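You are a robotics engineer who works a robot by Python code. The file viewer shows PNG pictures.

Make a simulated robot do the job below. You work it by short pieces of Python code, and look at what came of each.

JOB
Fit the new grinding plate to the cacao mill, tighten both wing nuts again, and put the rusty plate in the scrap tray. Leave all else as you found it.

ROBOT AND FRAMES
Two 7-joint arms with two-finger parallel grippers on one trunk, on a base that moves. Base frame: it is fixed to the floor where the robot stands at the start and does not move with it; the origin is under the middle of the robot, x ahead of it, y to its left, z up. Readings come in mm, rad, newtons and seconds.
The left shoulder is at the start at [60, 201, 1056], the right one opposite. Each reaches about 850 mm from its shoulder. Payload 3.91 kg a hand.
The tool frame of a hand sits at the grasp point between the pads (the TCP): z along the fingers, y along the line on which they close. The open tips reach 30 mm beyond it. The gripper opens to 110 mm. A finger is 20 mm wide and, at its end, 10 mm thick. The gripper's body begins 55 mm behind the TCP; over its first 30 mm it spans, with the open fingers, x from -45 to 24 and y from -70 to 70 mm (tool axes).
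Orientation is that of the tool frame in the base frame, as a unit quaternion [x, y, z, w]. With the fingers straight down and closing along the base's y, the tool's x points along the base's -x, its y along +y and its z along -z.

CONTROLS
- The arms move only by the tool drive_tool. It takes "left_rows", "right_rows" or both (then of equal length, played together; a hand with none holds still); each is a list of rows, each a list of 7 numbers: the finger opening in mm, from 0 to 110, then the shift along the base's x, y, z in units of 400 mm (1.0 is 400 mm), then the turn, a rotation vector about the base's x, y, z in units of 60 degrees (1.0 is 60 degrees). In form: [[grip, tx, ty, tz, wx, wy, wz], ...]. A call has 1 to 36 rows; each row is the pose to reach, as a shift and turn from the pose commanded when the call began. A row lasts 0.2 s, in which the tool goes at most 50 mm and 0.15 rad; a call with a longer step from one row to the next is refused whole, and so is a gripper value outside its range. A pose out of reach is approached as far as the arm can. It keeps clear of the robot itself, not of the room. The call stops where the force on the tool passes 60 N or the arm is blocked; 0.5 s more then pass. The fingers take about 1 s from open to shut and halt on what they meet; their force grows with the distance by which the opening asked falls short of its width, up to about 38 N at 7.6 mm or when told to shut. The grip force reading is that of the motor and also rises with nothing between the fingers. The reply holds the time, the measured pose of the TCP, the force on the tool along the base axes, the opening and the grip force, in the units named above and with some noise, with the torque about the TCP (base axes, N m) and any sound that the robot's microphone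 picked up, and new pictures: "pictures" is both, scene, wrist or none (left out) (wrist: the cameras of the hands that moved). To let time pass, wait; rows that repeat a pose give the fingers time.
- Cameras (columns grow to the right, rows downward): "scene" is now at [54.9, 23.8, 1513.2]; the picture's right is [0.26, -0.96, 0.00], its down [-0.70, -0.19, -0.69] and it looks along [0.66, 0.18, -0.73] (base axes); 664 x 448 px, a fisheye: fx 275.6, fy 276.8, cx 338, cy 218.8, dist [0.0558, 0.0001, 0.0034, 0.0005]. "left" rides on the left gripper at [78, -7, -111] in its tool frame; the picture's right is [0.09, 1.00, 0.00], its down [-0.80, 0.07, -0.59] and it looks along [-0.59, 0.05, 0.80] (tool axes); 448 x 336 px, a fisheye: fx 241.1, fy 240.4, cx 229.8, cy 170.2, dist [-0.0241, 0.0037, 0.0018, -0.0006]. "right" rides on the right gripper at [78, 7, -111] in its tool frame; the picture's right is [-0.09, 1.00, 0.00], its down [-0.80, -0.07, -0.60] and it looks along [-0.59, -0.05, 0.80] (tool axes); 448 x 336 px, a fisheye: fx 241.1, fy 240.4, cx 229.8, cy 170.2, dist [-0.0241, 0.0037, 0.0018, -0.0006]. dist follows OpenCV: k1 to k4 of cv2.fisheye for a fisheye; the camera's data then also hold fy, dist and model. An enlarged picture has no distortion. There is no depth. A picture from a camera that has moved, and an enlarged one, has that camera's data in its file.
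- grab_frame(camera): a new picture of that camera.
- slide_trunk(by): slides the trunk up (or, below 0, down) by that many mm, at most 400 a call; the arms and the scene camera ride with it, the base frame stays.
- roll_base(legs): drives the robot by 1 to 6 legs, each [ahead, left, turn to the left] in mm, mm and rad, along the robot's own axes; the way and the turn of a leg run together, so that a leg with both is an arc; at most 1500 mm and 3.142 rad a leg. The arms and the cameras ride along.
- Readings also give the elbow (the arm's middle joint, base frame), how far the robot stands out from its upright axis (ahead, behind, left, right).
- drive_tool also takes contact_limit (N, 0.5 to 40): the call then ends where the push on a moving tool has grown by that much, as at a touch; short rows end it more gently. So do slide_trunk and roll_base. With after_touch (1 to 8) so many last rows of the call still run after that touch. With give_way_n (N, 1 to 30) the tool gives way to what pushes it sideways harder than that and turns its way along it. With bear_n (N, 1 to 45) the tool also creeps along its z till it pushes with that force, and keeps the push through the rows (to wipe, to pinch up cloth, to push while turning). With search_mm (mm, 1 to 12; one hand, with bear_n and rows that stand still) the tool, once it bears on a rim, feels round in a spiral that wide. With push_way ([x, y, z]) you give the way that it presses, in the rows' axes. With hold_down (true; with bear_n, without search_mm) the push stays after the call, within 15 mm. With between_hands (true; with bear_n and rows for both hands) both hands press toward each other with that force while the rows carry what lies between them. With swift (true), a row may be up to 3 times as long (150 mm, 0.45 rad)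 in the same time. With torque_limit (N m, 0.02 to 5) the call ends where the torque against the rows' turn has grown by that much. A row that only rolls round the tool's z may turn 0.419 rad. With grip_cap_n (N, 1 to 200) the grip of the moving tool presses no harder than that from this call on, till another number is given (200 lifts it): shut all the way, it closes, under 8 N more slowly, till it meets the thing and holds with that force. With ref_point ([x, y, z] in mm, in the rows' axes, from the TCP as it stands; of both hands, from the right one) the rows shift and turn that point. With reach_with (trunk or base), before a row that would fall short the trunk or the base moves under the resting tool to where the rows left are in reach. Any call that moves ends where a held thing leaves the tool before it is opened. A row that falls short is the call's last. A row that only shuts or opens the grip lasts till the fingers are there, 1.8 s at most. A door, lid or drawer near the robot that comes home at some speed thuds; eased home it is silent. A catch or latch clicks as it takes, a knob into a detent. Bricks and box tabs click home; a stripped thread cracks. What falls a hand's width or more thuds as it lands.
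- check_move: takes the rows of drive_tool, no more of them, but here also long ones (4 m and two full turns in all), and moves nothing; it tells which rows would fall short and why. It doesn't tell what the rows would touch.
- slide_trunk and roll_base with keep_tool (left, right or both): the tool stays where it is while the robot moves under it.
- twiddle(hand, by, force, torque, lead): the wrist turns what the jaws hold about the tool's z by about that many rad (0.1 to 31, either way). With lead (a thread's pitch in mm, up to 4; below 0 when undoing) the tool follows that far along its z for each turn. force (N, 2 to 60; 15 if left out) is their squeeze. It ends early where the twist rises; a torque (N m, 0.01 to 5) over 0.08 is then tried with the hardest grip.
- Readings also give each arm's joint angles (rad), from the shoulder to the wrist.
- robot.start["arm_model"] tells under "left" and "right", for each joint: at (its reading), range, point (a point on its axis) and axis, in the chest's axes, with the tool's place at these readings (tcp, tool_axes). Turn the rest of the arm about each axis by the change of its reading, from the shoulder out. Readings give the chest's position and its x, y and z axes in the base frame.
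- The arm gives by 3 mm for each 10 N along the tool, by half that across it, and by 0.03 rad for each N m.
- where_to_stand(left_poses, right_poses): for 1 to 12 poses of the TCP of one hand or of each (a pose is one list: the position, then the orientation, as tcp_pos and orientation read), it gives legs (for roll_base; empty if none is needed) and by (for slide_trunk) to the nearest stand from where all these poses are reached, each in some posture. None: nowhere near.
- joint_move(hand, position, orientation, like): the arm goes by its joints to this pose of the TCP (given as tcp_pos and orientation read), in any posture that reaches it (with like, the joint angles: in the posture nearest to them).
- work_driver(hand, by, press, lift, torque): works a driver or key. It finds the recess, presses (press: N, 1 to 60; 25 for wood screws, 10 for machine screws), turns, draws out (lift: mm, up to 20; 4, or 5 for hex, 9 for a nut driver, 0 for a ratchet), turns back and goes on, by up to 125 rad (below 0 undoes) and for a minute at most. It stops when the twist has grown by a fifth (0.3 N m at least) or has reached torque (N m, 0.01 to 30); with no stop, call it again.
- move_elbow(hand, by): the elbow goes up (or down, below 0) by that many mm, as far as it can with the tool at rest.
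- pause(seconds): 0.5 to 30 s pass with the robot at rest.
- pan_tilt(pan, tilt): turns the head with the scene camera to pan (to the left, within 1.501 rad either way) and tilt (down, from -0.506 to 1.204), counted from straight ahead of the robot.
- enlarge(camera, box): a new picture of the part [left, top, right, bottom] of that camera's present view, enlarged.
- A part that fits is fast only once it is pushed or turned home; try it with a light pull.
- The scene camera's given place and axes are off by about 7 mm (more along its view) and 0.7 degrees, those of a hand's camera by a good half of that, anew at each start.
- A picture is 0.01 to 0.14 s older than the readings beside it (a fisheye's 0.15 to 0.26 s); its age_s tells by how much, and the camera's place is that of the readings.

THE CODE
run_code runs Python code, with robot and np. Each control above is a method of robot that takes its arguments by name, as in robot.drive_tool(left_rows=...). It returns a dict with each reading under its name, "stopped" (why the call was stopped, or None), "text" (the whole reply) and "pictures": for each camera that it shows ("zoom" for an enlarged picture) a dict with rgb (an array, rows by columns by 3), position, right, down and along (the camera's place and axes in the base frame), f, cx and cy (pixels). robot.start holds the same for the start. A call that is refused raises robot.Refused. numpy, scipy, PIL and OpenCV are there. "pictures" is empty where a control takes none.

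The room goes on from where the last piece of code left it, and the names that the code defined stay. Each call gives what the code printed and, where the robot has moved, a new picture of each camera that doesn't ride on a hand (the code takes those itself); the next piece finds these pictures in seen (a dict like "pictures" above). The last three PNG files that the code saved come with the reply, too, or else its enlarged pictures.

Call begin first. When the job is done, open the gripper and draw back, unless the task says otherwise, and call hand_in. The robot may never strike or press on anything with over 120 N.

Request:
begin()

```text
The code runs in /workdir/runs/start0.
t: 0.0
left_tcp_pos: [366.8, 303.0, 1114.0]
left_orientation: [0.0, 1.0, -0.001, 0.0]
left_wrist_force: [0.0, 0.2, 0.3]
left_wrist_torque: [0.03, -0.02, -0.02]
left_finger_gap: 110.2
left_grasp_force: 0.0
left_joint angles: [0.009, -0.007, -0.005, 1.756, -0.354, 1.398, 0.047]
left_elbow: [58.4, 315.8, 1371.8]
right_tcp_pos: [445.7, 26.4, 1095.9]
right_orientation: [0.0, 1.0, 0.0, -0.001]
right_wrist_force: [0.3, 0.3, 0.3]
right_wrist_torque: [-0.02, -0.03, 0.04]
right_finger_gap: 110.1
right_grasp_force: 0.1
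right_joint angles: [-0.744, 0.628, -0.133, 1.347, -0.208, 1.382, 0.688]
right_elbow: [206.6, -168.4, 1357.5]
trunk travel left (down, up): [-500.0, 90.0]
robot x, y, heading: [0.5, -1.4, 0.001]
stands out: [498.0, 287.0, 380.0, 298.0]
chest position: [1.4, -0.4, 1056.5]
chest axes: [[1.0, 0.0, -0.0015], [0.0, 1.0, -0.0008], [0.0015, 0.0008, 1.0]]
head pan, tilt: [0.267, 0.812]
at 0 s; pictures: scene
```

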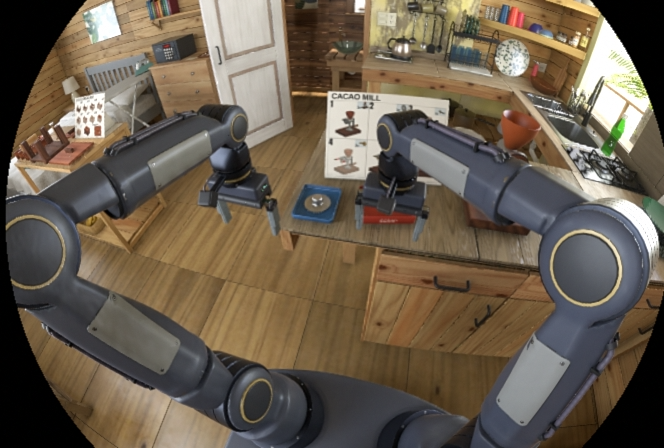

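```python
from PIL import Image
import json
def save(p,name):
    Image.fromarray(p['rgb']).save(name)
print(robot.start.keys())
print(robot.start['arm_model'])
r=robot.enlarge(camera='scene',box=[310,80,470,200]); save(r['pictures']['zoom'],'a.png')
print({k:v for k,v in r['pictures']['zoom'].items() if k!='rgb'}, r['pictures']['zoom']['rgb'].shape)
r=robot.grab_frame(camera='right'); save(r['pictures']['right'],'b.png')
r=robot.grab_frame(camera='left'); save(r['pictures']['left'],'c.png')
print({k:v for k,v in r['pictures']['left'].items() if k!='rgb'})
```

```text
dict_keys(['stopped', 'text', 't', 'left_tcp_pos', 'left_orientation', 'left_wrist_force', 'left_wrist_torque', 'left_finger_gap', 'left_grasp_force', 'left_joint angles', 'left_elbow', 'right_tcp_pos', 'right_orientation', 'right_wrist_force', 'right_wrist_torque', 'right_finger_gap', 'right_grasp_force', 'right_joint angles', 'right_elbow', 'trunk travel left (down, up)', 'robot x, y, heading', 'stands out', 'chest position', 'chest axes', 'head pan, tilt', 'pictures', 'arm_model'])
{'left': {'at': [0.00908, -0.0075, -0.00524, 1.75667, -0.35483, 1.39783, 0.0473], 'range': [[-2.25147, 2.25147], [-1.46608, 2.05949], [-2.56563, 2.56563], [0.03491, 2.6529], [-2.86234, 2.86234], [-2.00713, 2.00713], [-3.00197, 3.00197]], 'point': [[58.7, 145.5, -150.8], [58.4, 200.5, 0.5], [57.5, 235.2, 95.8], [55.4, 316.2, 318.1], [153.7, 311.4, 301.1], [362.5, 301.4, 265.0], [362.7, 301.4, 195.0]], 'axis': [[-0.0014, 0.3421, 0.9397], [-0.0086, 0.9396, -0.3421], [0.0089, -0.3421, -0.9397], [-0.0138, 0.9395, -0.3422], [-0.9843, 0.0475, 0.17], [0.0482, 0.9988, 0.0002], [-0.0022, 0.0, 1.0]], 'slides': [False, False, False, False, False, False, False], 'tcp': [363.0, 301.4, 60.0], 'tool_axes': [[-1.0, 0.0009, -0.0022], [0.0009,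 1.0, 0.0001], [0.0022, 0.0, -1.0]]}, 'right': {'at': [-0.74281, 0.62779, -0.13282, 1.34774, -0.20752, 1.383, 0.68766], 'range': [[-2.25147, 2.25147], [-1.46608, 2.05949], [-2.56563, 2.56563], [0.03491, 2.6529], [-2.86234, 2.86234], [-2.00713, 2.00713], [-3.00197, 3.00197]], 'point': [[58.7, -147.0, -151.0], [58.4, -202.3, 0.1], [102.2, -192.6, 91.1], [204.2, -170.2, 303.4], [280.1, -107.9, 285.0], [441.2, 24.4, 245.8], [441.4, 24.4, 175.8]], 'axis': [[0.0014, 0.3437, -0.9391], [-0.6767, 0.6917, 0.2522], [0.4313, 0.0949, 0.8972], [-0.5917, 0.7805, 0.2019], [0.7596, 0.6236, -0.1846], [-0.6346, 0.7728, -0.0006], [0.002, 0.0009, -1.0]], 'slides': [False, False, False, False, False, False, False], 'tcp': [441.7, 24.6, 40.8], 'tool_axes': [[-1.0, 0.0001, -0.002], [0.0001, 1.0, 0.0008], [0.002, 0.0009, -1.0]]}}
{'position': array([  54.9,   23.8, 1513.2]), 'right': array([ 2.632e-01, -9.647e-01,  4.000e-04]), 'down': array([-0.7009, -0.1915, -0.687 ]), 'along': array([ 0.6629,  0.1806, -0.7266]), 'f': 1000.8, 'cx': 109.4, 'cy': 656.2, 'age_s': 0.189} (664, 664, 3)
{'position': array([ 288.6,  296.2, 1224.9]), 'right': array([-8.590e-02,  9.963e-01, -6.000e-04]), 'down': array([0.8019, 0.0695, 0.5935]), 'along': array([ 0.5913,  0.0505, -0.8049]), 'f': 241.1, 'cx': 229.8, 'cy': 170.2, 'fy': 240.4, 'dist': array([-0.0241,  0.0037,  0.0018, -0.0006]), 'model': 'fisheye', 'age_s': 0.222}
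at 0 s; pictures: a.png, b.png, c.png
```

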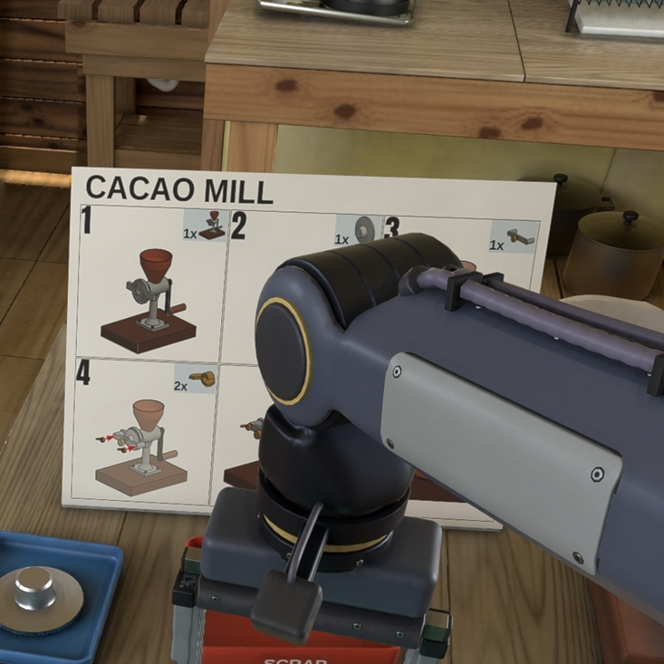

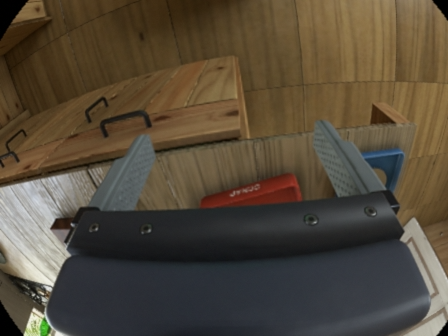

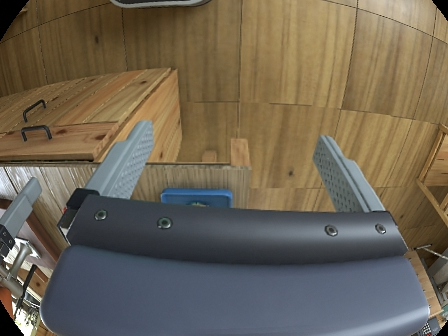

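```python
import cv2
from scipy.spatial.transform import Rotation as Rot
np.set_printoptions(precision=3,suppress=True,linewidth=160)
def ray(p,u,v):
    if p.get('model')=='fisheye':
        K=np.array([[p['f'],0,p['cx']],[0,p['fy'],p['cy']],[0,0,1.]])
        x,y=(u-p['cx'])/p['f'],(v-p['cy'])/p['fy']
        rd=np.hypot(x,y); th=rd; k=p['dist']
        for i in range(20):
            f=th*(1+k[0]*th**2+k[1]*th**4+k[2]*th**6+k[3]*th**8)-rd
            df=1+3*k[0]*th**2+5*k[1]*th**4+7*k[2]*th**6+9*k[3]*th**8
            th-=f/df
        s=np.sin(th)/max(rd,1e-9)
        d=np.array([x*s,y*s,np.cos(th)])
    else:
        d=np.array([(u-p['cx'])/p['f'],(v-p['cy'])/p.get('fy',p['f']),1.])
    w=d[0]*np.array(p['right'])+d[1]*np.array(p['down'])+d[2]*np.array(p['along'])
    return np.array(p['position'],float), w/np.linalg.norm(w)
def proj(p,X):
    X=np.asarray(X,float)-np.array(p['position'])
    c=np.array([X@p['right'],X@p['down'],X@p['along']])
    if p.get('model')=='fisheye':
        r=np.hypot(c[0],c[1]); th=np.arctan2(r,c[2]); k=p['dist']
        rd=th*(1+k[0]*th**2+k[1]*th**4+k[2]*th**6+k[3]*th**8)
        return np.array([p['cx']+p['f']*rd*c[0]/max(r,1e-9),p['cy']+p['fy']*rd*c[1]/max(r,1e-9)])
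    return np.array([p['cx']+p['f']*c[0]/c[2],p['cy']+p.get('fy',p['f'])*c[1]/c[2]])
def onz(p,u,v,z):
    o,d=ray(p,u,v); return o+d*(z-o[2])/d[2]
def onplane(p,u,v,P,n):
    o,d=ray(p,u,v); return o+d*((np.array(P)-o)@n)/(d@n)
def tri(obs):
    A=np.zeros((3,3));b=np.zeros(3);rs=[]
    for p,u,v in obs:
        o,d=ray(p,u,v);M=np.eye(3)-np.outer(d,d);A+=M;b+=M@o;rs.append((o,M))
    X=np.linalg.solve(A,b)
    return X,[round(float(np.linalg.norm(M@(X-o))),1) for o,M in rs]
S0=robot.start['pictures']['scene']
for z in (800,850,900):
    print(z,[onz(S0,u,v,z) for u,v in [(281,229),(315,205),(500,230),(470,228),(520,268)]])
print(onz(S0,520,120,1150),onz(S0,520,120,1100))
```

```text
800 [array([606.299, 379.734, 800.   ]), array([751.225, 302.874, 800.   ]), array([ 811.193, -405.954,  800.   ]), array([ 788.944, -280.252,  800.   ]), array([ 646.899, -463.408,  800.   ])]
850 [array([567.643, 354.781, 850.   ]), array([702.408, 283.309, 850.   ]), array([ 758.172, -375.825,  850.   ]), array([ 737.483, -258.936,  850.   ]), array([ 605.396, -429.252,  850.   ])]
900 [array([528.986, 329.827, 900.   ]), array([653.591, 263.744, 900.   ]), array([ 705.151, -345.697,  900.   ]), array([ 686.021, -237.62 ,  900.   ]), array([ 563.893, -395.095,  900.   ])]
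[1029.868 -390.224 1150.   ] [1164.087 -447.22  1100.   ]
at 0 s; pictures: none, as the robot has not moved
```

```python
last=robot.start
def st():
    return last
def do(f,**k):
    global last
    r=f(**k)
    if 'left_tcp_pos' in r: last=r
    if r.get('stopped'): print('STOPPED:',r['stopped'])
    return r
def pos(h): return np.array(last[h+'_tcp_pos'],float)
def ori(h): return Rot.from_quat(last[h+'_orientation'])
grip={'left':110,'right':110}
def rows_to(h,dp,rv=(0,0,0),g=None,step=45,rstep=0.14,nmin=1,hold=0):
    dp=np.array(dp,float);rv=np.array(rv,float)
    n=max(nmin,int(np.ceil(np.linalg.norm(dp)/step)),int(np.ceil(np.linalg.norm(rv)/rstep)))
    if g is None: g=grip[h]
    R=[[float(g)]+list(map(float,dp*(i/n)/400))+list(map(float,rv*(i/n)/(np.pi/3))) for i in range(1,n+1)]
    return R+[R[-1]]*hold
def rel(h,dp,rv=(0,0,0),g=None,step=45,rstep=0.14,nmin=1,hold=0,**k):
    R=rows_to(h,dp,rv,g,step,rstep,nmin,hold)
    if g is not None: grip[h]=g
    return do(robot.drive_tool,**{h+'_rows':R},**k)
def show(h):
    r=last
    print(h,'pos',pos(h),'q',r[h+'_orientation'],'F',r[h+'_wrist_force'],'T',r[h+'_wrist_torque'],'gap',r[h+'_finger_gap'],'gf',r[h+'_grasp_force'],'j',r[h+'_joint angles'],'elb',r[h+'_elbow'])
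r=rel('right',[-150,-330,10]); show('right')
r=do(robot.pan_tilt,pan=-0.1,tilt=0.7)
S1=r['pictures']['scene']
print({k:v for k,v in S1.items() if k!='rgb'})
```

```text
right pos [ 291.7 -304.3 1108. ] q [0.0, 1.0, -0.001, -0.001] F [0.0, 0.4, 0.0] T [0.01, 0.0, -0.01] gap 110.1 gf 0.1 j [-0.426, -0.246, -0.37, 1.967, -0.442, 1.445, 0.134] elb [-15.3, -347.3, 1353.1]
{'position': array([  62. ,   -9.1, 1523.2]), 'right': array([-0.098, -0.995,  0.   ]), 'down': array([-0.642,  0.063, -0.764]), 'along': array([ 0.761, -0.075, -0.645]), 'f': 275.6, 'cx': 338.0, 'cy': 218.8, 'fy': 276.8, 'dist': array([0.056, 0.   , 0.003, 0.001]), 'model': 'fisheye', 'age_s': 0.193}
at 4 s; pictures: scene
```

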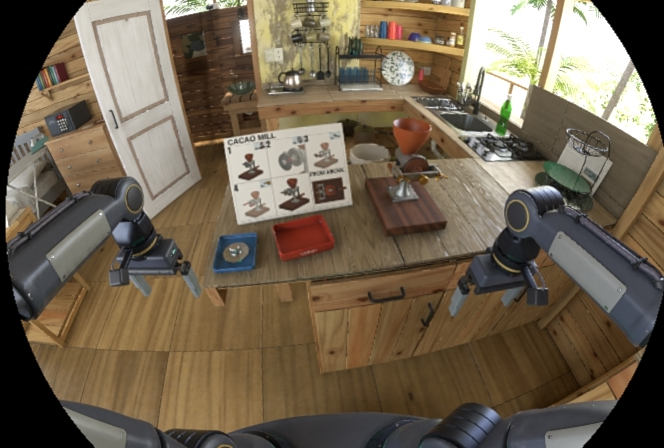

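```python
def zoom(cam,box,name=None):
    r=robot.enlarge(camera=cam,box=[int(b) for b in box]); p=r['pictures']['zoom']
    if name: save(p,name)
    return p
Z1=zoom('scene',[220,110,360,235],'a.png')
Z2=zoom('scene',[355,110,465,240],'b.png')
Z3=zoom('scene',[205,205,345,285],'c.png')
```

```text
at 4 s; pictures: a.png, b.png, c.png
```

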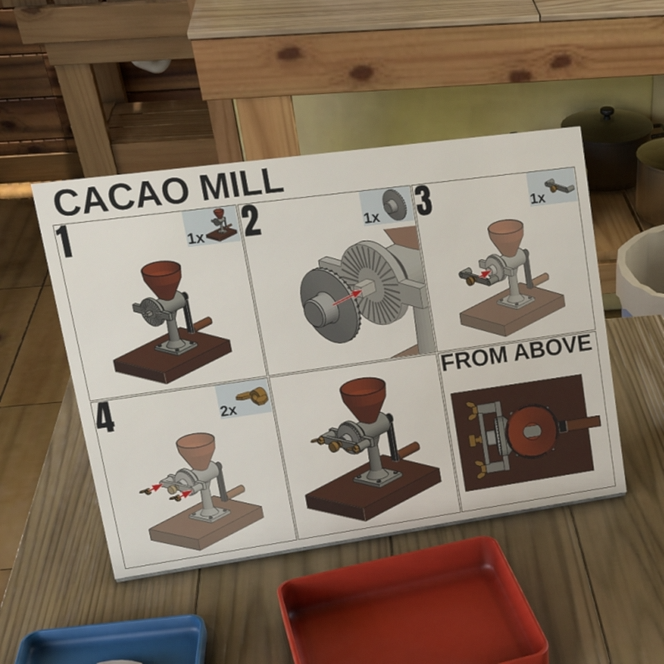

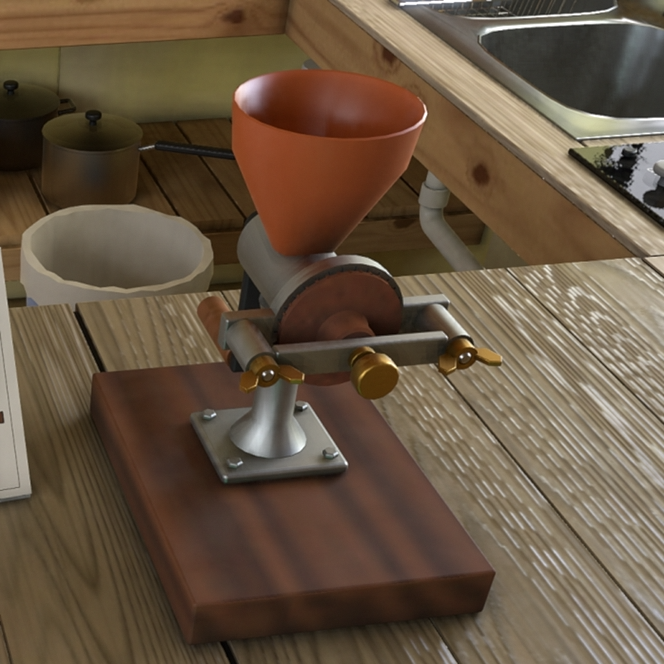

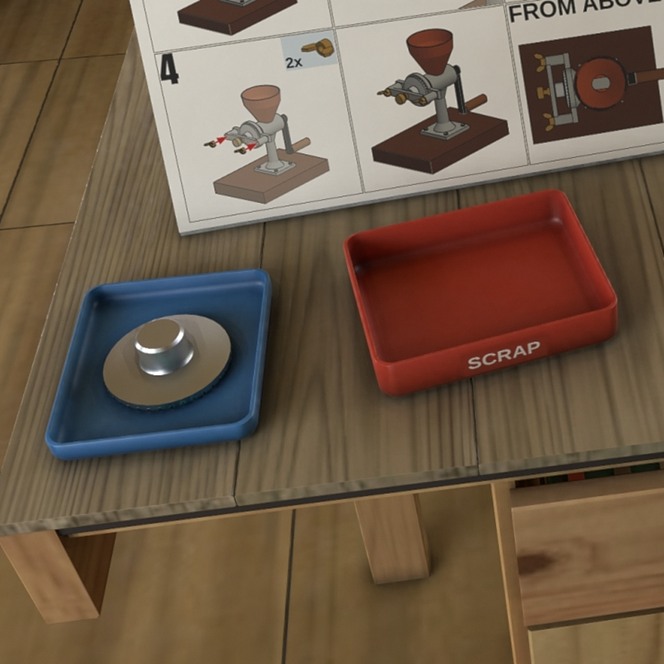

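```python
Z1=zoom('scene',[265,133,311,179],'a.png')
Z2=zoom('scene',[303,130,350,177],'b.png')
Z3=zoom('scene',[305,165,351,211],'c.png')
```

```text
at 4 s; pictures: a.png, b.png, c.png
```

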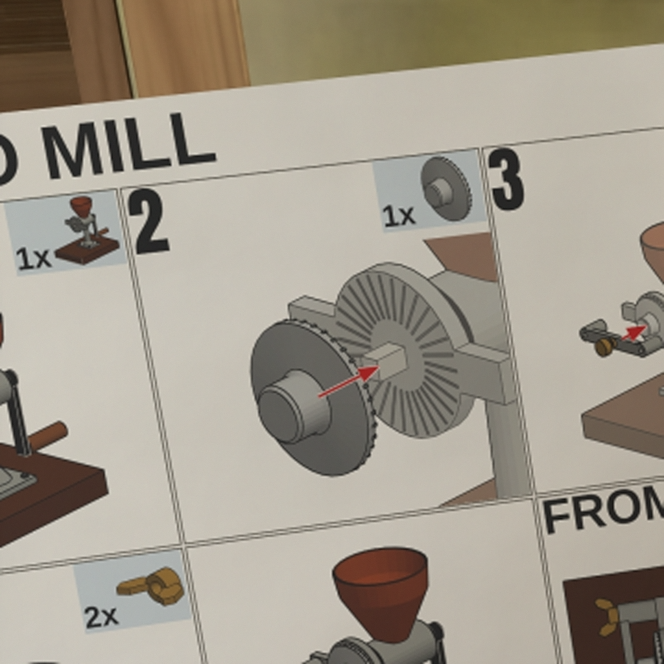

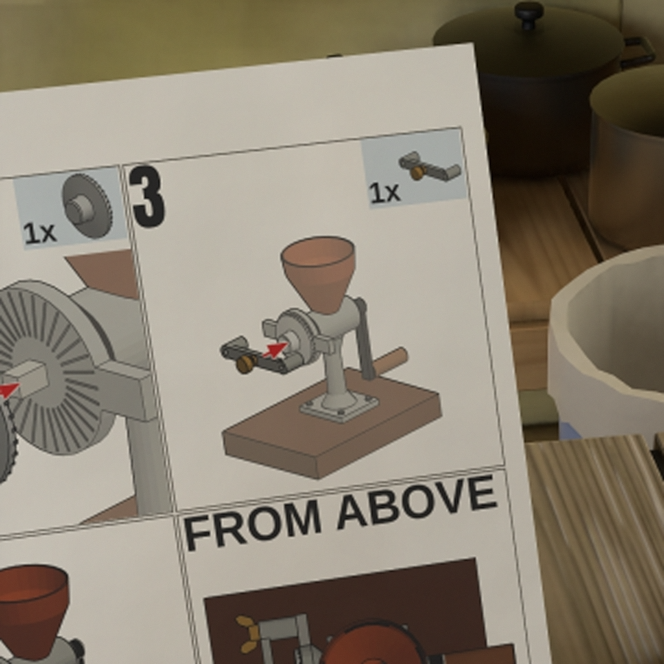

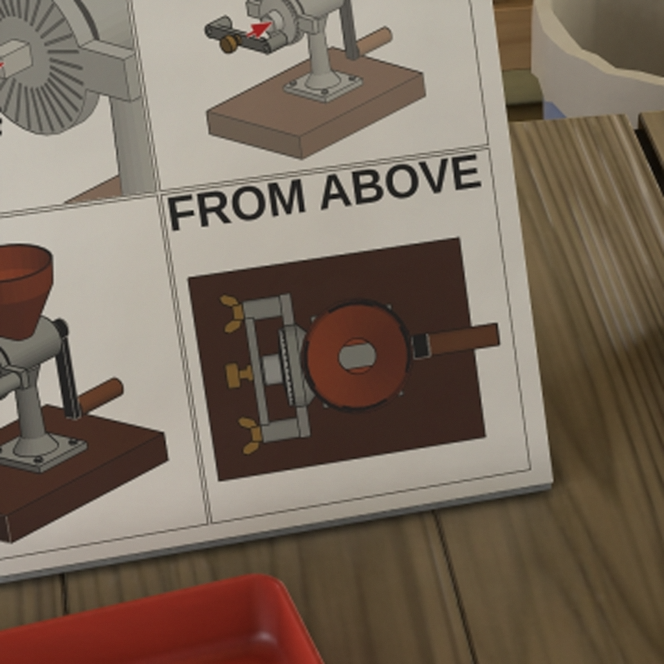

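```python
Z1=zoom('scene',[390,145,446,201],'a.png')
Z2=zoom('scene',[212,228,260,276],'b.png')
Z3=zoom('scene',[236,172,316,222],'c.png')
```

```text
at 4 s; pictures: a.png, b.png, c.png
```

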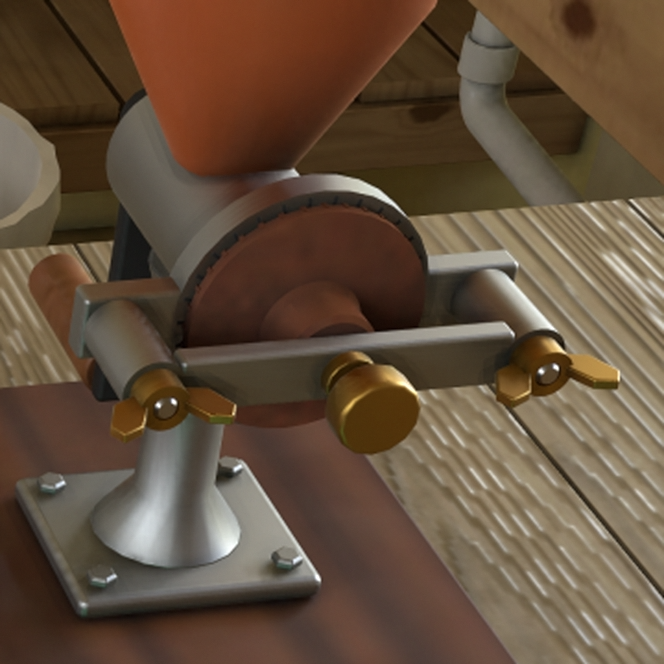

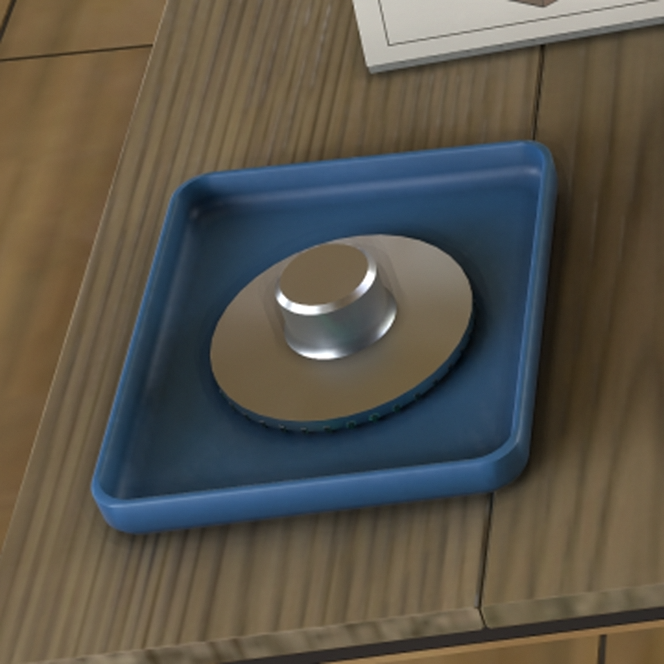

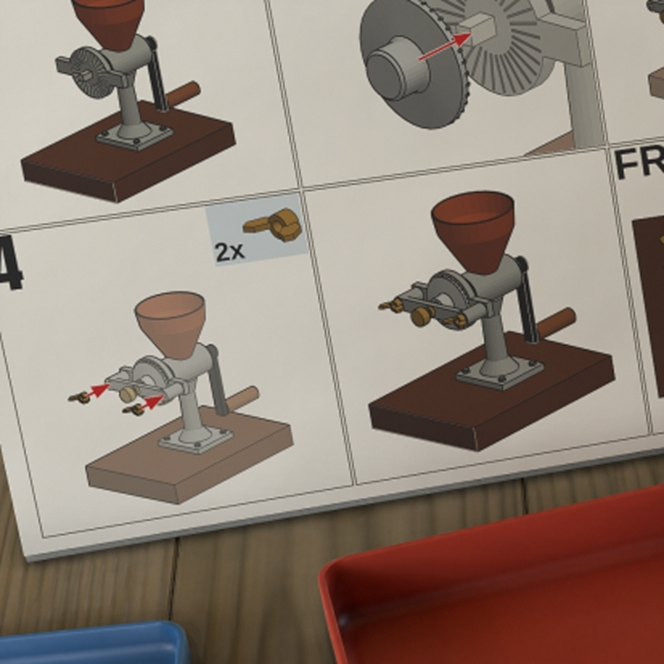

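```python
A1=Z1  # mill head, first view
A2=Z2
r=do(robot.slide_trunk,by=-250)
show('right');show('left');print(r['chest position'], r['stands out'])
r=do(robot.pan_tilt,pan=-0.25,tilt=0.4)
S2=r['pictures']['scene']
print({k:v for k,v in S2.items() if k!='rgb'})
```

```text
right pos [ 292.  -304.9  857.1] q [0.0, 1.0, 0.0, -0.001] F [-0.1, -0.8, -1.0] T [-0.01, 0.0, 0.03] gap 110.1 gf 0.1 j [-0.461, -0.25, -0.394, 1.969, -0.449, 1.447, 0.143] elb [-20.4, -347.8, 1100.9]
left pos [366.8 301.4 864.6] q [0.0, 1.0, -0.001, -0.001] F [-0.2, 0.7, -0.3] T [0.01, 0.02, 0.0] gap 110.2 gf 0.1 j [-0.005, -0.005, -0.021, 1.754, -0.354, 1.398, 0.047] elb [59.0, 315.7, 1126.2]
[1.3, 0.7, 805.9] [411.0, 287.0, 379.0, 416.0]
{'position': array([  68.1,  -24.7, 1302.5]), 'right': array([-0.245, -0.97 ,  0.   ]), 'down': array([-0.38 ,  0.096, -0.92 ]), 'along': array([ 0.892, -0.226, -0.392]), 'f': 275.6, 'cx': 338.0, 'cy': 218.8, 'fy': 276.8, 'dist': array([0.056, 0.   , 0.003, 0.001]), 'model': 'fisheye', 'age_s': 0.187}
at 9 s; pictures: scene
```

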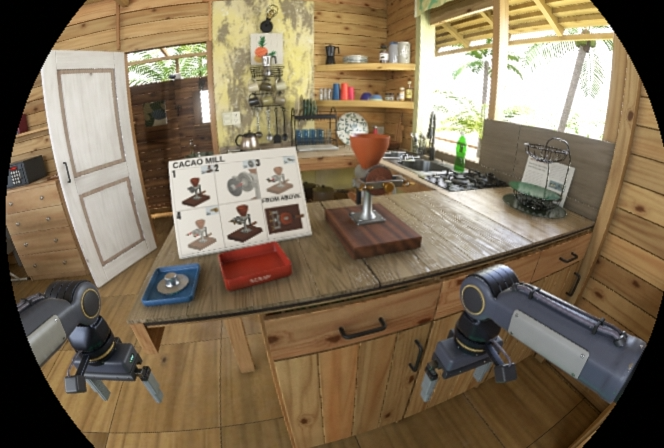

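```python
B1=zoom('scene',[352,158,412,218],'a.png')
B2=zoom('scene',[140,255,204,319],'b.png')
B3=zoom('scene',[315,125,435,265],'c.png')
```

```text
at 9 s; pictures: a.png, b.png, c.png
```

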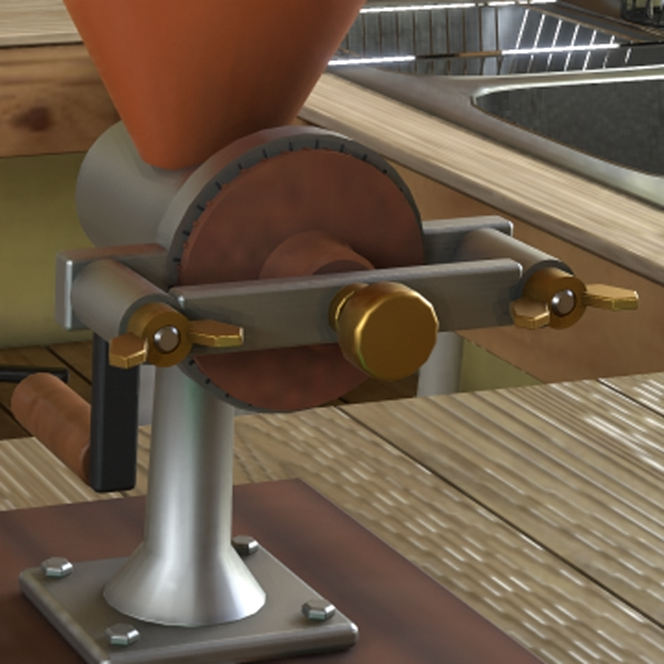

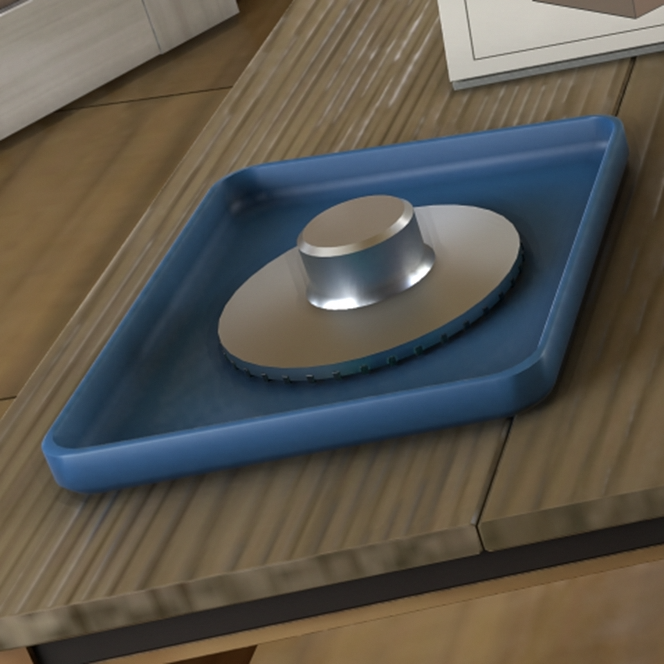

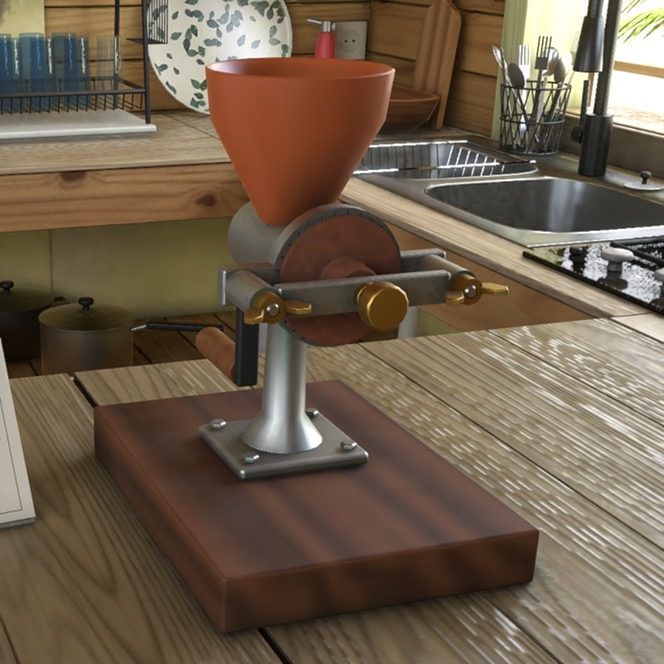

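```python
pts={'studL':((166,408),(167,340)),'studR':((548,375),(563,302)),'knob':((380,418),(396,338)),
'boltBL':((51,481),(57,565)),'boltFL':((101,574),(122,632)),'boltFR':((286,555),(318,607)),'boltBR':((231,464),(245,542)),
'barTL':((184,362),(184,300)),'barTR':((513,334),(522,269)),'earTL':((83,297),(69,259)),'earTR':((517,263),(512,222))}
P={}
for k,(a,b) in pts.items():
    P[k],e=tri([(A1,*a),(B1,*b)]); print(k,P[k],e)
print(tri([(A2,327,274),(B2,355,221)]))
for a,b in [((483,616),(479,538)),((372,70),(453,86))]:
    print(tri([(A2,*a),(B2,*b)]))
for u,v in [(226,633),(533,581),(94,450)]:
    print(onz(B3,u,v,855))
for u,v in [(226,580),(538,531),(95,406),(338,379)]:
    print(onz(B3,u,v,890))
```

```text
studL [ 731.955 -267.038 1091.6  ] [0.9, 0.9]
studR [ 739.015 -398.678 1092.016] [0.9, 0.9]
knob [ 721.375 -335.299 1090.256] [0.9, 0.9]
boltBL [ 892.048 -285.378  956.097] [1.1, 1.1]
boltFL [ 826.659 -289.206  955.746] [1.0, 1.0]
boltFR [ 834.078 -366.234  954.28 ] [0.9, 0.9]
boltBR [ 897.758 -362.811  955.755] [1.3, 1.3]
barTL [ 748.099 -277.205 1098.587] [0.3, 0.3]
barTR [ 754.444 -391.47  1098.922] [0.5, 0.5]
earTL [ 785.216 -252.383 1103.247] [0.1, 0.1]
earTR [ 793.135 -407.013 1103.569] [0.7, 0.7]
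(array([647.973, 250.641, 941.82 ]), [1.6, 1.6])
(array([537.991, 193.093, 901.514]), [1.5, 1.5])
(array([783.726, 268.336, 912.102]), [1.7, 1.7])
[ 761.82  -252.208  855.   ]
[ 775.671 -493.618  855.   ]
[1096.214 -229.32   855.   ]
[ 772.814 -254.775  890.   ]
[ 786.993 -499.545  890.   ]
[1117.258 -235.278  890.   ]
[1130.968 -481.513  890.   ]
at 9 s; pictures: none, as the robot has not moved
```

```python
r=do(robot.slide_trunk,by=250)
r=do(robot.pan_tilt,pan=-1.2,tilt=0.8)
S=r['pictures']['scene']
print(onz(S2,592,232,908),onz(S2,380,292,908),onz(S2,131,323,908))
```

```text
[  568.395 -1250.556   908.   ] [ 529.369 -240.555  908.   ] [519.148 324.176 908.   ]
at 14 s; pictures: scene
```

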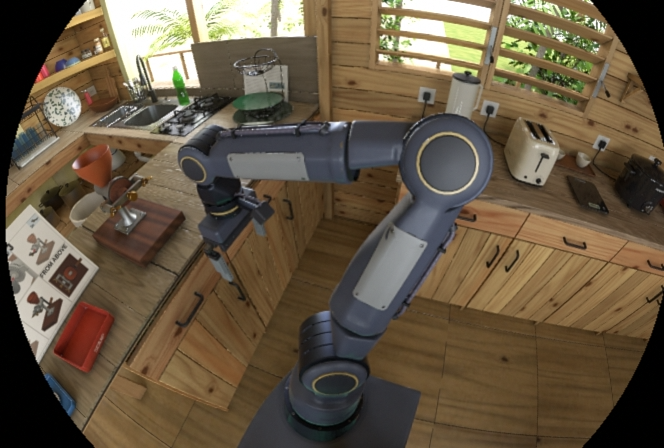

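```python
print(onz(S,415,295,0),onz(S,620,335,0),onz(S,400,192,908),onz(S,600,230,908))
AM=robot.start['arm_model']
def fk(h,q,chest=None,axes=None):
    m=AM[h]; R=np.eye(3); t=np.zeros(3); pts=[]
    for i in range(7):
        a=np.array(m['axis'][i]);a=a/np.linalg.norm(a);p=np.array(m['point'][i])
        pts.append(R@p+t)
        Ri=Rot.from_rotvec(a*(q[i]-m['at'][i])).as_matrix()
        t=R@(p-Ri@p)+t; R=R@Ri
    tcp=R@np.array(m['tcp'])+t; T=R@np.array(m['tool_axes']).T
    if chest is None: chest=np.array(last['chest position'])
    return tcp+chest,T,np.array(pts)+chest
print(fk('right',last['right_joint angles'])[:2],pos('right'))
from scipy.optimize import least_squares
def ik(h,p,R,q0,chest=None):
    rg=np.array(AM[h]['range']);q0=np.clip(q0,rg[:,0]+.03,rg[:,1]-.03)
    def f(q):
        t,T,_=fk(h,q,chest)
        return np.r_[(t-p),300*Rot.from_matrix(T@R.as_matrix().T).as_rotvec(),0.5*(q-q0)]
    s=least_squares(f,q0,bounds=(rg[:,0]+.02,rg[:,1]-.02))
    return s.x,np.linalg.norm(s.fun[:6])
DOWN=Rot.from_quat([0,1,0,0])
YAW=np.radians(3.2)
FWD=Rot.from_rotvec([0,0,YAW])*Rot.from_rotvec([0,-np.pi/2,0])*DOWN
print(FWD.as_matrix())
for ch in ([50,-200,1056],[0,-200,1056],[50,-200,1140]):
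  ch=np.array(ch,float);print(ch)
  for h,p,R in [('right',[712,-267,1091],FWD),('right',[712,-399,1091],FWD),('right',[560,-399,1091],FWD),('right',[600,-450,945],DOWN),('left',[745,-333,1091],FWD),('left',[600,-333,1091],FWD),('left',[648,250,950],DOWN),('left',[690,40,950],DOWN)]:
    q,e=ik(h,np.array(p),R,np.array(last[h+'_joint angles']),ch)
    print(h,p,q,round(e,1),fk(h,q,ch)[2][3])
```

```text
[ -154.106 -1009.212     0.   ] [-1789.278 -1104.551     0.   ] [  62.803 -825.954  908.   ] [-763.813 -945.273  908.   ]
(array([ 290.74 , -305.857, 1107.346]), array([[-1.   ,  0.001,  0.   ],
       [ 0.001,  1.   ,  0.   ],
       [-0.   ,  0.   , -1.   ]])) [ 293.  -304.9 1106.8]
[[-0.    -0.056  0.998]
 [-0.     0.998  0.056]
 [-1.     0.    -0.   ]]
[  50. -200. 1056.]
right [712, -267, 1091] [-0.727  0.865 -0.584  1.742  0.32  -0.837 -0.117] 0.0 [ 300.19  -317.066 1321.112]
right [712, -399, 1091] [-0.307  0.662 -0.395  1.816 -0.087 -0.866 -0.055] 0.0 [ 306.227 -434.879 1328.293]
right [560, -399, 1091] [-0.406  0.378 -0.439  2.358 -0.067 -1.122 -0.164] 0.0 [ 222.6   -463.931 1368.258]
right [600, -450, 945] [-0.124  0.72  -0.243  1.375 -0.22   1.052  0.05 ] 0.0 [ 329.268 -463.595 1304.591]
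left [745, -333, 1091] [-0.609  1.203  0.102  1.103 -2.3    1.028  2.131] 0.0 [ 366.841 -127.29  1232.872]
left [600, -333, 1091] [-0.669  1.021  0.277  1.614 -2.297  1.417  2.247] 0.0 [ 334.132 -106.934 1283.945]
left [648, 250, 950] [ 0.358  0.904  0.003  0.77  -0.338  1.356 -0.302] 0.0 [ 356.897  159.441 1221.617]
left [690, 40, 950] [ 0.006  0.981  0.     0.859 -0.361  1.318  0.088] 0.0 [ 389.017   66.578 1233.002]
[   0. -200. 1056.]
right [712, -267, 1091] [-0.654  0.952 -0.582  1.54   0.305 -0.731 -0.101] 0.0 [ 276.551 -312.445 1298.21 ]
right [712, -399, 1091] [-0.269  0.763 -0.379  1.613 -0.096 -0.766 -0.023] 0.0 [ 283.167 -427.936 1307.316]
right [560, -399, 1091] [-0.376  0.471 -0.426  2.189 -0.074 -1.044 -0.125] 0.0 [ 200.603 -452.908 1358.591]
right [600, -450, 945] [-0.087  0.858 -0.215  1.116 -0.205  1.17   0.026] 0.0 [ 312.793 -457.488 1271.803]
left [745, -333, 1091] [-0.646  1.316 -0.094  0.84  -2.139  0.833  2.083] 0.0 [ 319.525 -155.182 1204.154]
left [600, -333, 1091] [-1.493  1.853 -1.628  1.465  0.37   0.093  1.137] 0.0 [  83.666 -335.704 1078.85 ]
left [648, 250, 950] [ 0.33   1.212  0.014  0.171 -0.345  1.64  -0.37 ] 0.0 [ 357.707  137.454 1133.549]
left [690, 40, 950] [ 0.007  1.24   0.005  0.345 -0.354  1.557  0.   ] 0.0 [ 377.96    40.099 1159.353]
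[  50. -200. 1140.]
right [712, -267, 1091] [-0.603  1.04  -0.489  1.736  0.297 -1.031 -0.069] 0.0 [ 348.22  -305.872 1357.978]
right [712, -399, 1091] [-0.186  0.857 -0.33   1.81  -0.101 -1.072 -0.055] 0.0 [ 359.194 -433.816 1364.594]
right [560, -399, 1091] [-0.205  0.699 -0.342  2.35  -0.116 -1.454 -0.12 ] 0.0 [ 321.03  -449.641 1398.623]
right [600, -450, 945] [-0.049  0.857 -0.215  1.417 -0.248  0.864  0.07 ] 0.0 [ 363.3   -466.546 1352.674]
left [745, -333, 1091] [-0.576  1.351  0.08   1.096 -2.4    1.091  2.282] 0.0 [ 384.886 -142.98  1271.642]
left [600, -333, 1091] [-1.653  2.039 -1.508  1.608 -0.183  0.094  1.877] 0.0 [  83.604 -334.013 1099.803]
left [648, 250, 950] [ 0.404  1.006  0.004  0.833 -0.351  1.185 -0.288] 0.0 [ 370.786  167.906 1272.436]
left [690, 40, 950] [ 0.051  1.087 -0.01   0.917 -0.375  1.147  0.102] 0.0 [ 407.037   68.836 1283.375]
at 14 s; pictures: none, as the robot has not moved
```

```python
r=do(robot.pan_tilt,pan=-0.15,tilt=0.65)
r=do(robot.roll_base,legs=[[60,-200,0]])
print(r['text'])
S3=r['pictures']['scene']
u,v=proj(S3,[750,-333,1091])
C1=zoom('scene',[u-32,v-32,u+32,v+32],'a.png')
```

```text
t: 18.0
left_tcp_pos: [426.7, 101.6, 1113.8]
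left_orientation: [0.0, 1.0, -0.001, -0.001]
left_wrist_force: [-0.3, -0.1, 0.3]
left_wrist_torque: [-0.01, -0.01, 0.02]
left_finger_gap: 110.2
left_grasp_force: 0.0
left_joint angles: [0.019, -0.005, 0.005, 1.756, -0.354, 1.4, 0.047]
left_elbow: [118.1, 117.0, 1375.5]
right_tcp_pos: [353.9, -504.9, 1107.9]
right_orientation: [-0.001, 1.0, 0.0, -0.001]
right_wrist_force: [-0.1, -0.2, -0.3]
right_wrist_torque: [0.01, 0.02, -0.02]
right_finger_gap: 110.1
right_grasp_force: 0.1
right_joint angles: [-0.463, -0.25, -0.396, 1.967, -0.449, 1.449, 0.143]
right_elbow: [48.8, -551.0, 1349.2]
trunk travel left (down, up): [-500.0, 90.0]
robot x, y, heading: [64.8, -201.7, 0.007]
stands out: [411.0, 287.0, 378.0, 417.0]
chest position: [59.9, -201.1, 1055.4]
chest axes: [[1.0, 0.0013, -0.0009], [-0.0013, 1.0, 0.0003], [0.0009, -0.0003, 1.0]]
head pan, tilt: [-0.15, 0.648]
at 18 s; pictures: scene, a.png
```

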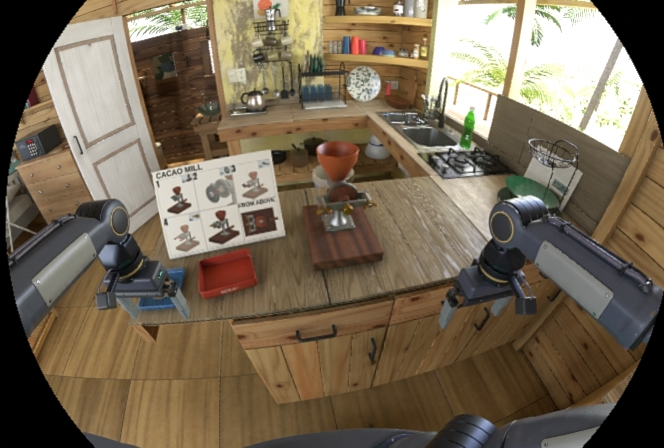

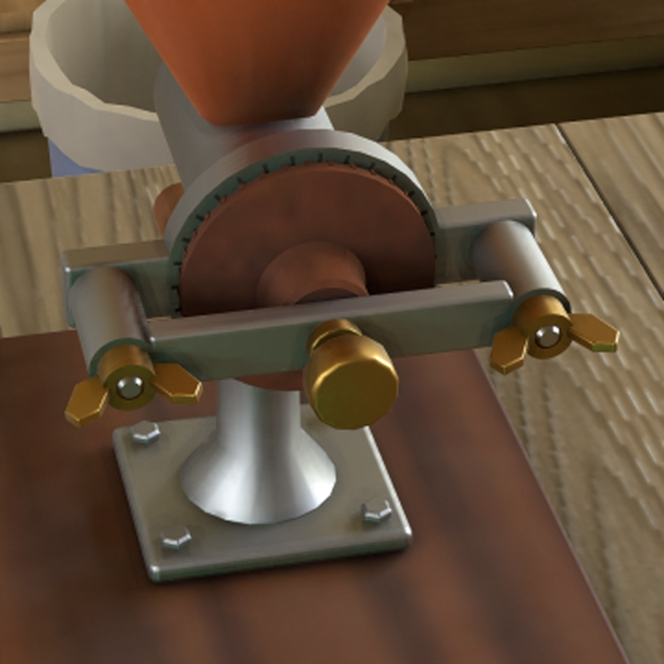

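```python
r=robot.grab_frame(camera='right'); print(r.keys()); 
def meas(n=6):
    global last
    Ps={'left':[],'right':[]};Qs={'left':[],'right':[]};W={'left':[],'right':[]}
    for i in range(n):
        r=robot.pause(seconds=0.5); last=r
        for h in Ps:
            Ps[h].append(r[h+'_tcp_pos']);Qs[h].append(r[h+'_orientation']);W[h].append(r[h+'_wrist_force']+r[h+'_wrist_torque'] if isinstance(r[h+'_wrist_force'],list) else np.r_[r[h+'_wrist_force'],r[h+'_wrist_torque']])
    last=dict(last)
    for h in Ps:
        last[h+'_tcp_pos']=np.mean(Ps[h],0); last[h+'_orientation']=Rot.from_quat(Qs[h]).mean().as_quat().round(5)
        w=np.mean(W[h],0); last[h+'_wrist_force']=w[:3]; last[h+'_wrist_torque']=w[3:]
    return Ps,Qs,W
Ps,Qs,W=meas(8)
print(np.array(Ps['right']),np.array(Qs['right']),np.array(W['right']))
def delta(h,p,R):
    return np.array(p,float)-pos(h),(R*ori(h).inv()).as_rotvec()
dp,rv=delta('right',[540,-399,1091],FWD)
print(robot.check_move(right_rows=rows_to('right',dp,rv))['text'])
```

```text
dict_keys(['stopped', 'text', 'taken', 'pictures'])
[[ 353.8 -504.4 1108. ]
 [ 352.7 -503.8 1107.4]
 [ 352.7 -503.8 1107.4]
 [ 352.7 -503.9 1107.4]
 [ 352.7 -503.9 1107.4]
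 [ 352.7 -503.9 1107.4]
 [ 352.7 -503.9 1107.4]
 [ 352.7 -503.9 1107.4]] [[-0.001  1.     0.    -0.001]
 [-0.001  1.     0.    -0.001]
 [-0.001  1.     0.    -0.001]
 [-0.001  1.     0.    -0.001]
 [-0.001  1.     0.    -0.001]
 [-0.001  1.     0.    -0.001]
 [-0.001  1.     0.    -0.001]
 [-0.001  1.     0.    -0.001]] [[-0.1  -0.7   0.1   0.04  0.01 -0.01]
 [ 0.5  -0.4   0.    0.02 -0.04  0.  ]
 [ 0.   -0.7  -0.4   0.01  0.   -0.03]
 [-0.4  -0.5   0.9   0.02 -0.01  0.  ]
 [ 0.    0.8   0.4   0.    0.02 -0.01]
 [ 0.2  -1.3  -0.3  -0.04  0.03  0.03]
 [ 0.2  -0.2   0.   -0.01  0.03 -0.03]
 [-0.4  -0.5   0.6   0.01 -0.02 -0.01]]
every row is in reach
at 22 s; pictures: scene
```

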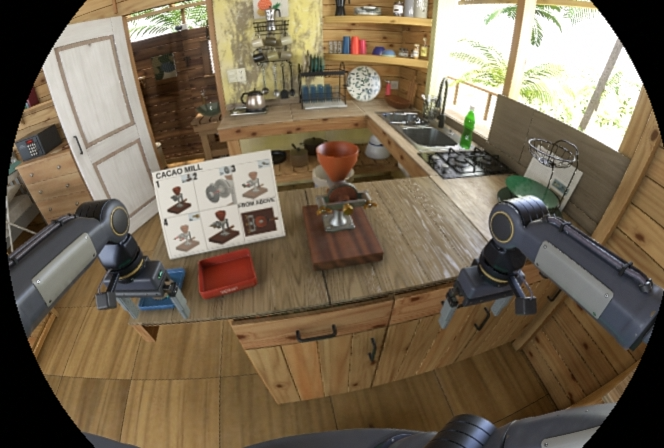

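```python
def goto(h,p,R,g=None,fix=1,**k):
    dp,rv=delta(h,p,R)
    r=rel(h,dp,rv,g=g,hold=1,**k)
    for i in range(fix):
        if r.get('stopped'): break
        meas(1)
        dp,rv=delta(h,p,R)
        if np.linalg.norm(dp)>15 or np.linalg.norm(rv)>0.1: print('off by',dp,rv); break
        if np.linalg.norm(dp)>0.4 or np.linalg.norm(rv)>0.004:
            kk={x:k[x] for x in k if x in('contact_limit',)}
            r=rel(h,dp,rv,hold=1,**kk)
    meas(1)
    return r
r=goto('right',[560,-399,1091],FWD); show('right'); print(delta('right',[560,-399,1091],FWD))
def grab(cam,name=None):
    p=robot.grab_frame(camera=cam)['pictures'][cam]
    if name: save(p,name)
    return p
R1=grab('right','a.png')
```

```text
right pos [ 560.2 -399.4 1090.8] q [ 0.022 -0.706 -0.022 -0.707] F [0.4 0.2 0.8] T [ 0.02  0.   -0.03] gap 110.1 gf 0.0 j [0.829, 0.511, 0.974, 2.396, 0.03, -1.126, -0.78] elb [232.4, -619.3, 1290.2]
(array([-0.2,  0.4,  0.2]), array([-0.   ,  0.001, -0.006]))
at 29 s; pictures: scene, a.png
```

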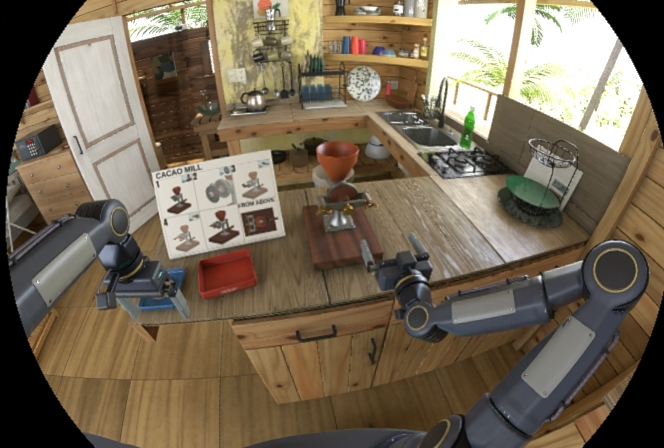

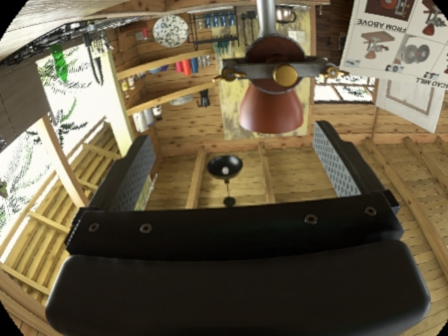

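```python
AX=np.array([np.cos(YAW),np.sin(YAW),0]); LF=np.array([-np.sin(YAW),np.cos(YAW),0]); UP=np.array([0,0,1.])
def roll(a): return Rot.from_rotvec(AX*a)*FWD
def zoomat(cam,X,half,name=None):
    p=grab(cam); u,v=proj(p,X)
    H,Wd=p['rgb'].shape[:2]
    u=min(max(u,half),Wd-half);v=min(max(v,half),H-half)
    z=zoom(cam,[u-half,v-half,u+half,v+half],name)
    if cam!='scene':
        z['tcp']=pos(cam);z['R']=ori(cam);z['hand']=cam
    return z
r=goto('right',[650,-335,1130],FWD); show('right')
R2=grab('right','a.png')
V1=zoomat('right',[740,-333,1091],115,'b.png')
print({k:v for k,v in V1.items() if k!='rgb'},V1['rgb'].shape)
```

```text
right pos [ 649.4 -334.3 1131.8] q [ 0.018 -0.707 -0.018 -0.707] F [-0.2  0.1 -0.2] T [-0.01 -0.01  0.02] gap 110.1 gf 0.1 j [0.487, 0.653, 0.922, 2.058, 0.283, -1.058, -1.011] elb [299.6, -581.4, 1273.0]
{'position': array([ 537.4, -334. , 1052.1]), 'right': array([-0.051,  0.995,  0.088]), 'down': array([-0.59 , -0.101,  0.801]), 'along': array([ 0.806, -0.011,  0.592]), 'f': 339.5, 'cx': 242.8, 'cy': 344.8, 'age_s': 0.198, 'tcp': array([ 649.4, -334.3, 1131.8]), 'R': Rotation.from_matrix(array([[ 0.   , -0.051,  0.999],
                            [ 0.   ,  0.999,  0.051],
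                            [-1.   ,  0.   ,  0.   ]])), 'hand': 'right'} (448, 448, 3)
at 32 s; pictures: scene, a.png, b.png
```

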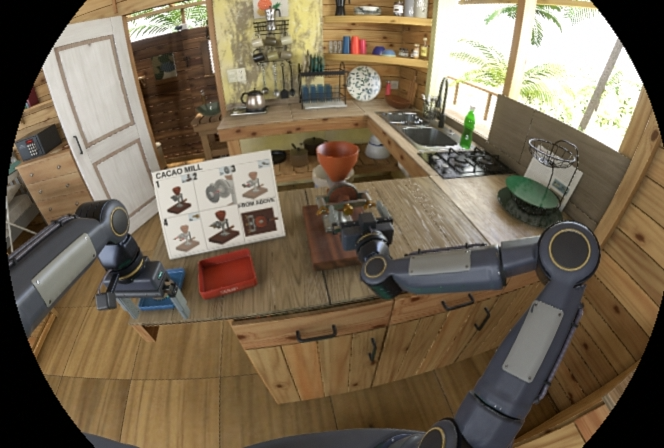

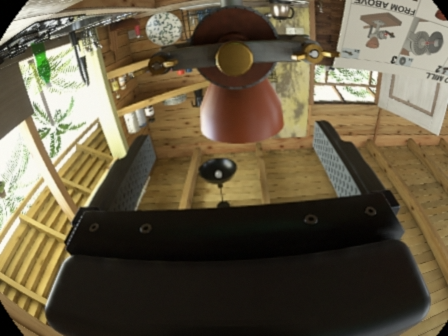

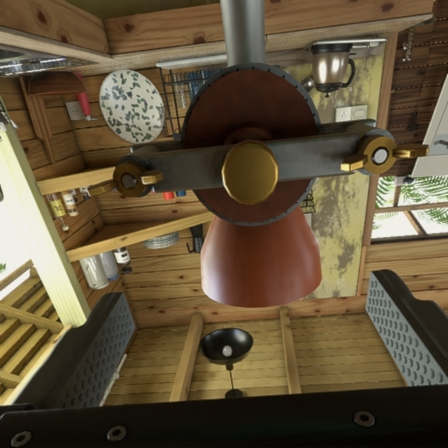

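```python
from PIL import ImageDraw
def montage(ims,name,cols=3,labels=None,scale=1):
    ims=[Image.fromarray(i['rgb'] if isinstance(i,dict) else i) for i in ims]
    if scale!=1: ims=[i.resize((int(i.width*scale),int(i.height*scale)),Image.LANCZOS) for i in ims]
    w=max(i.width for i in ims);h=max(i.height for i in ims);n=len(ims);rows=(n+cols-1)//cols
    M=Image.new('RGB',(w*cols,h*rows))
    for k,i in enumerate(ims):
        d=ImageDraw.Draw(i);d.text((3,3),str(labels[k] if labels else k),fill=(0,255,0))
        M.paste(i,((k%cols)*w,(k//cols)*h))
    M.save(name)
SL=P['studL'].copy();SR=P['studR'].copy();KN=P['knob'].copy()
views=[]
def takeview(h,half=32):
    meas(1)
    v={'raw':grab(h),'hand':h,'tcp':pos(h),'R':ori(h)}
    for k,X in (('SL',SL),('SR',SR),('KN',KN)):
        v[k]=zoomat(h,X,half)
    views.append(v);return v
M0=np.array([640,-338,1091.])
for a,tilt in [(0,(0,0,0)),(1.5,(0,0,0)),(-1.2,(0,0,0))]:
    r=goto('right',M0,Rot.from_rotvec(tilt)*roll(a),fix=0); show('right')
    takeview('right')
montage([v[k] for v in views for k in('SL','SR','KN')],'a.png')
```

```text
right pos [ 640.4 -337.8 1091.3] q [ 0.019 -0.707 -0.019 -0.707] F [-0.1 -0.7 -0.7] T [-0.01 -0.05 -0.01] gap 110.1 gf 0.1 j [0.511, 0.744, 0.888, 2.115, 0.173, -1.155, -0.979] elb [317.4, -593.7, 1250.1]
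right pos [ 639.9 -335.8 1089.7] q [0.47  0.529 0.495 0.504] F [ 0.1 -0.4  0.4] T [-0.01  0.   -0.01] gap 110.1 gf 0.2 j [0.759, 1.19, 1.372, 2.117, 0.133, -1.248, -0.047] elb [347.2, -646.3, 1097.7]
right pos [ 639.  -338.6 1091.2] q [ 0.419 -0.573  0.382 -0.592] F [ 0.3 -0.9 -0.9] T [-0.01  0.01  0.  ] gap 110.1 gf 0.1 j [0.215, 0.574, 0.492, 2.119, 0.178, -1.091, -1.894] elb [300.4, -536.5, 1307.3]
at 43 s; pictures: scene, a.png
```

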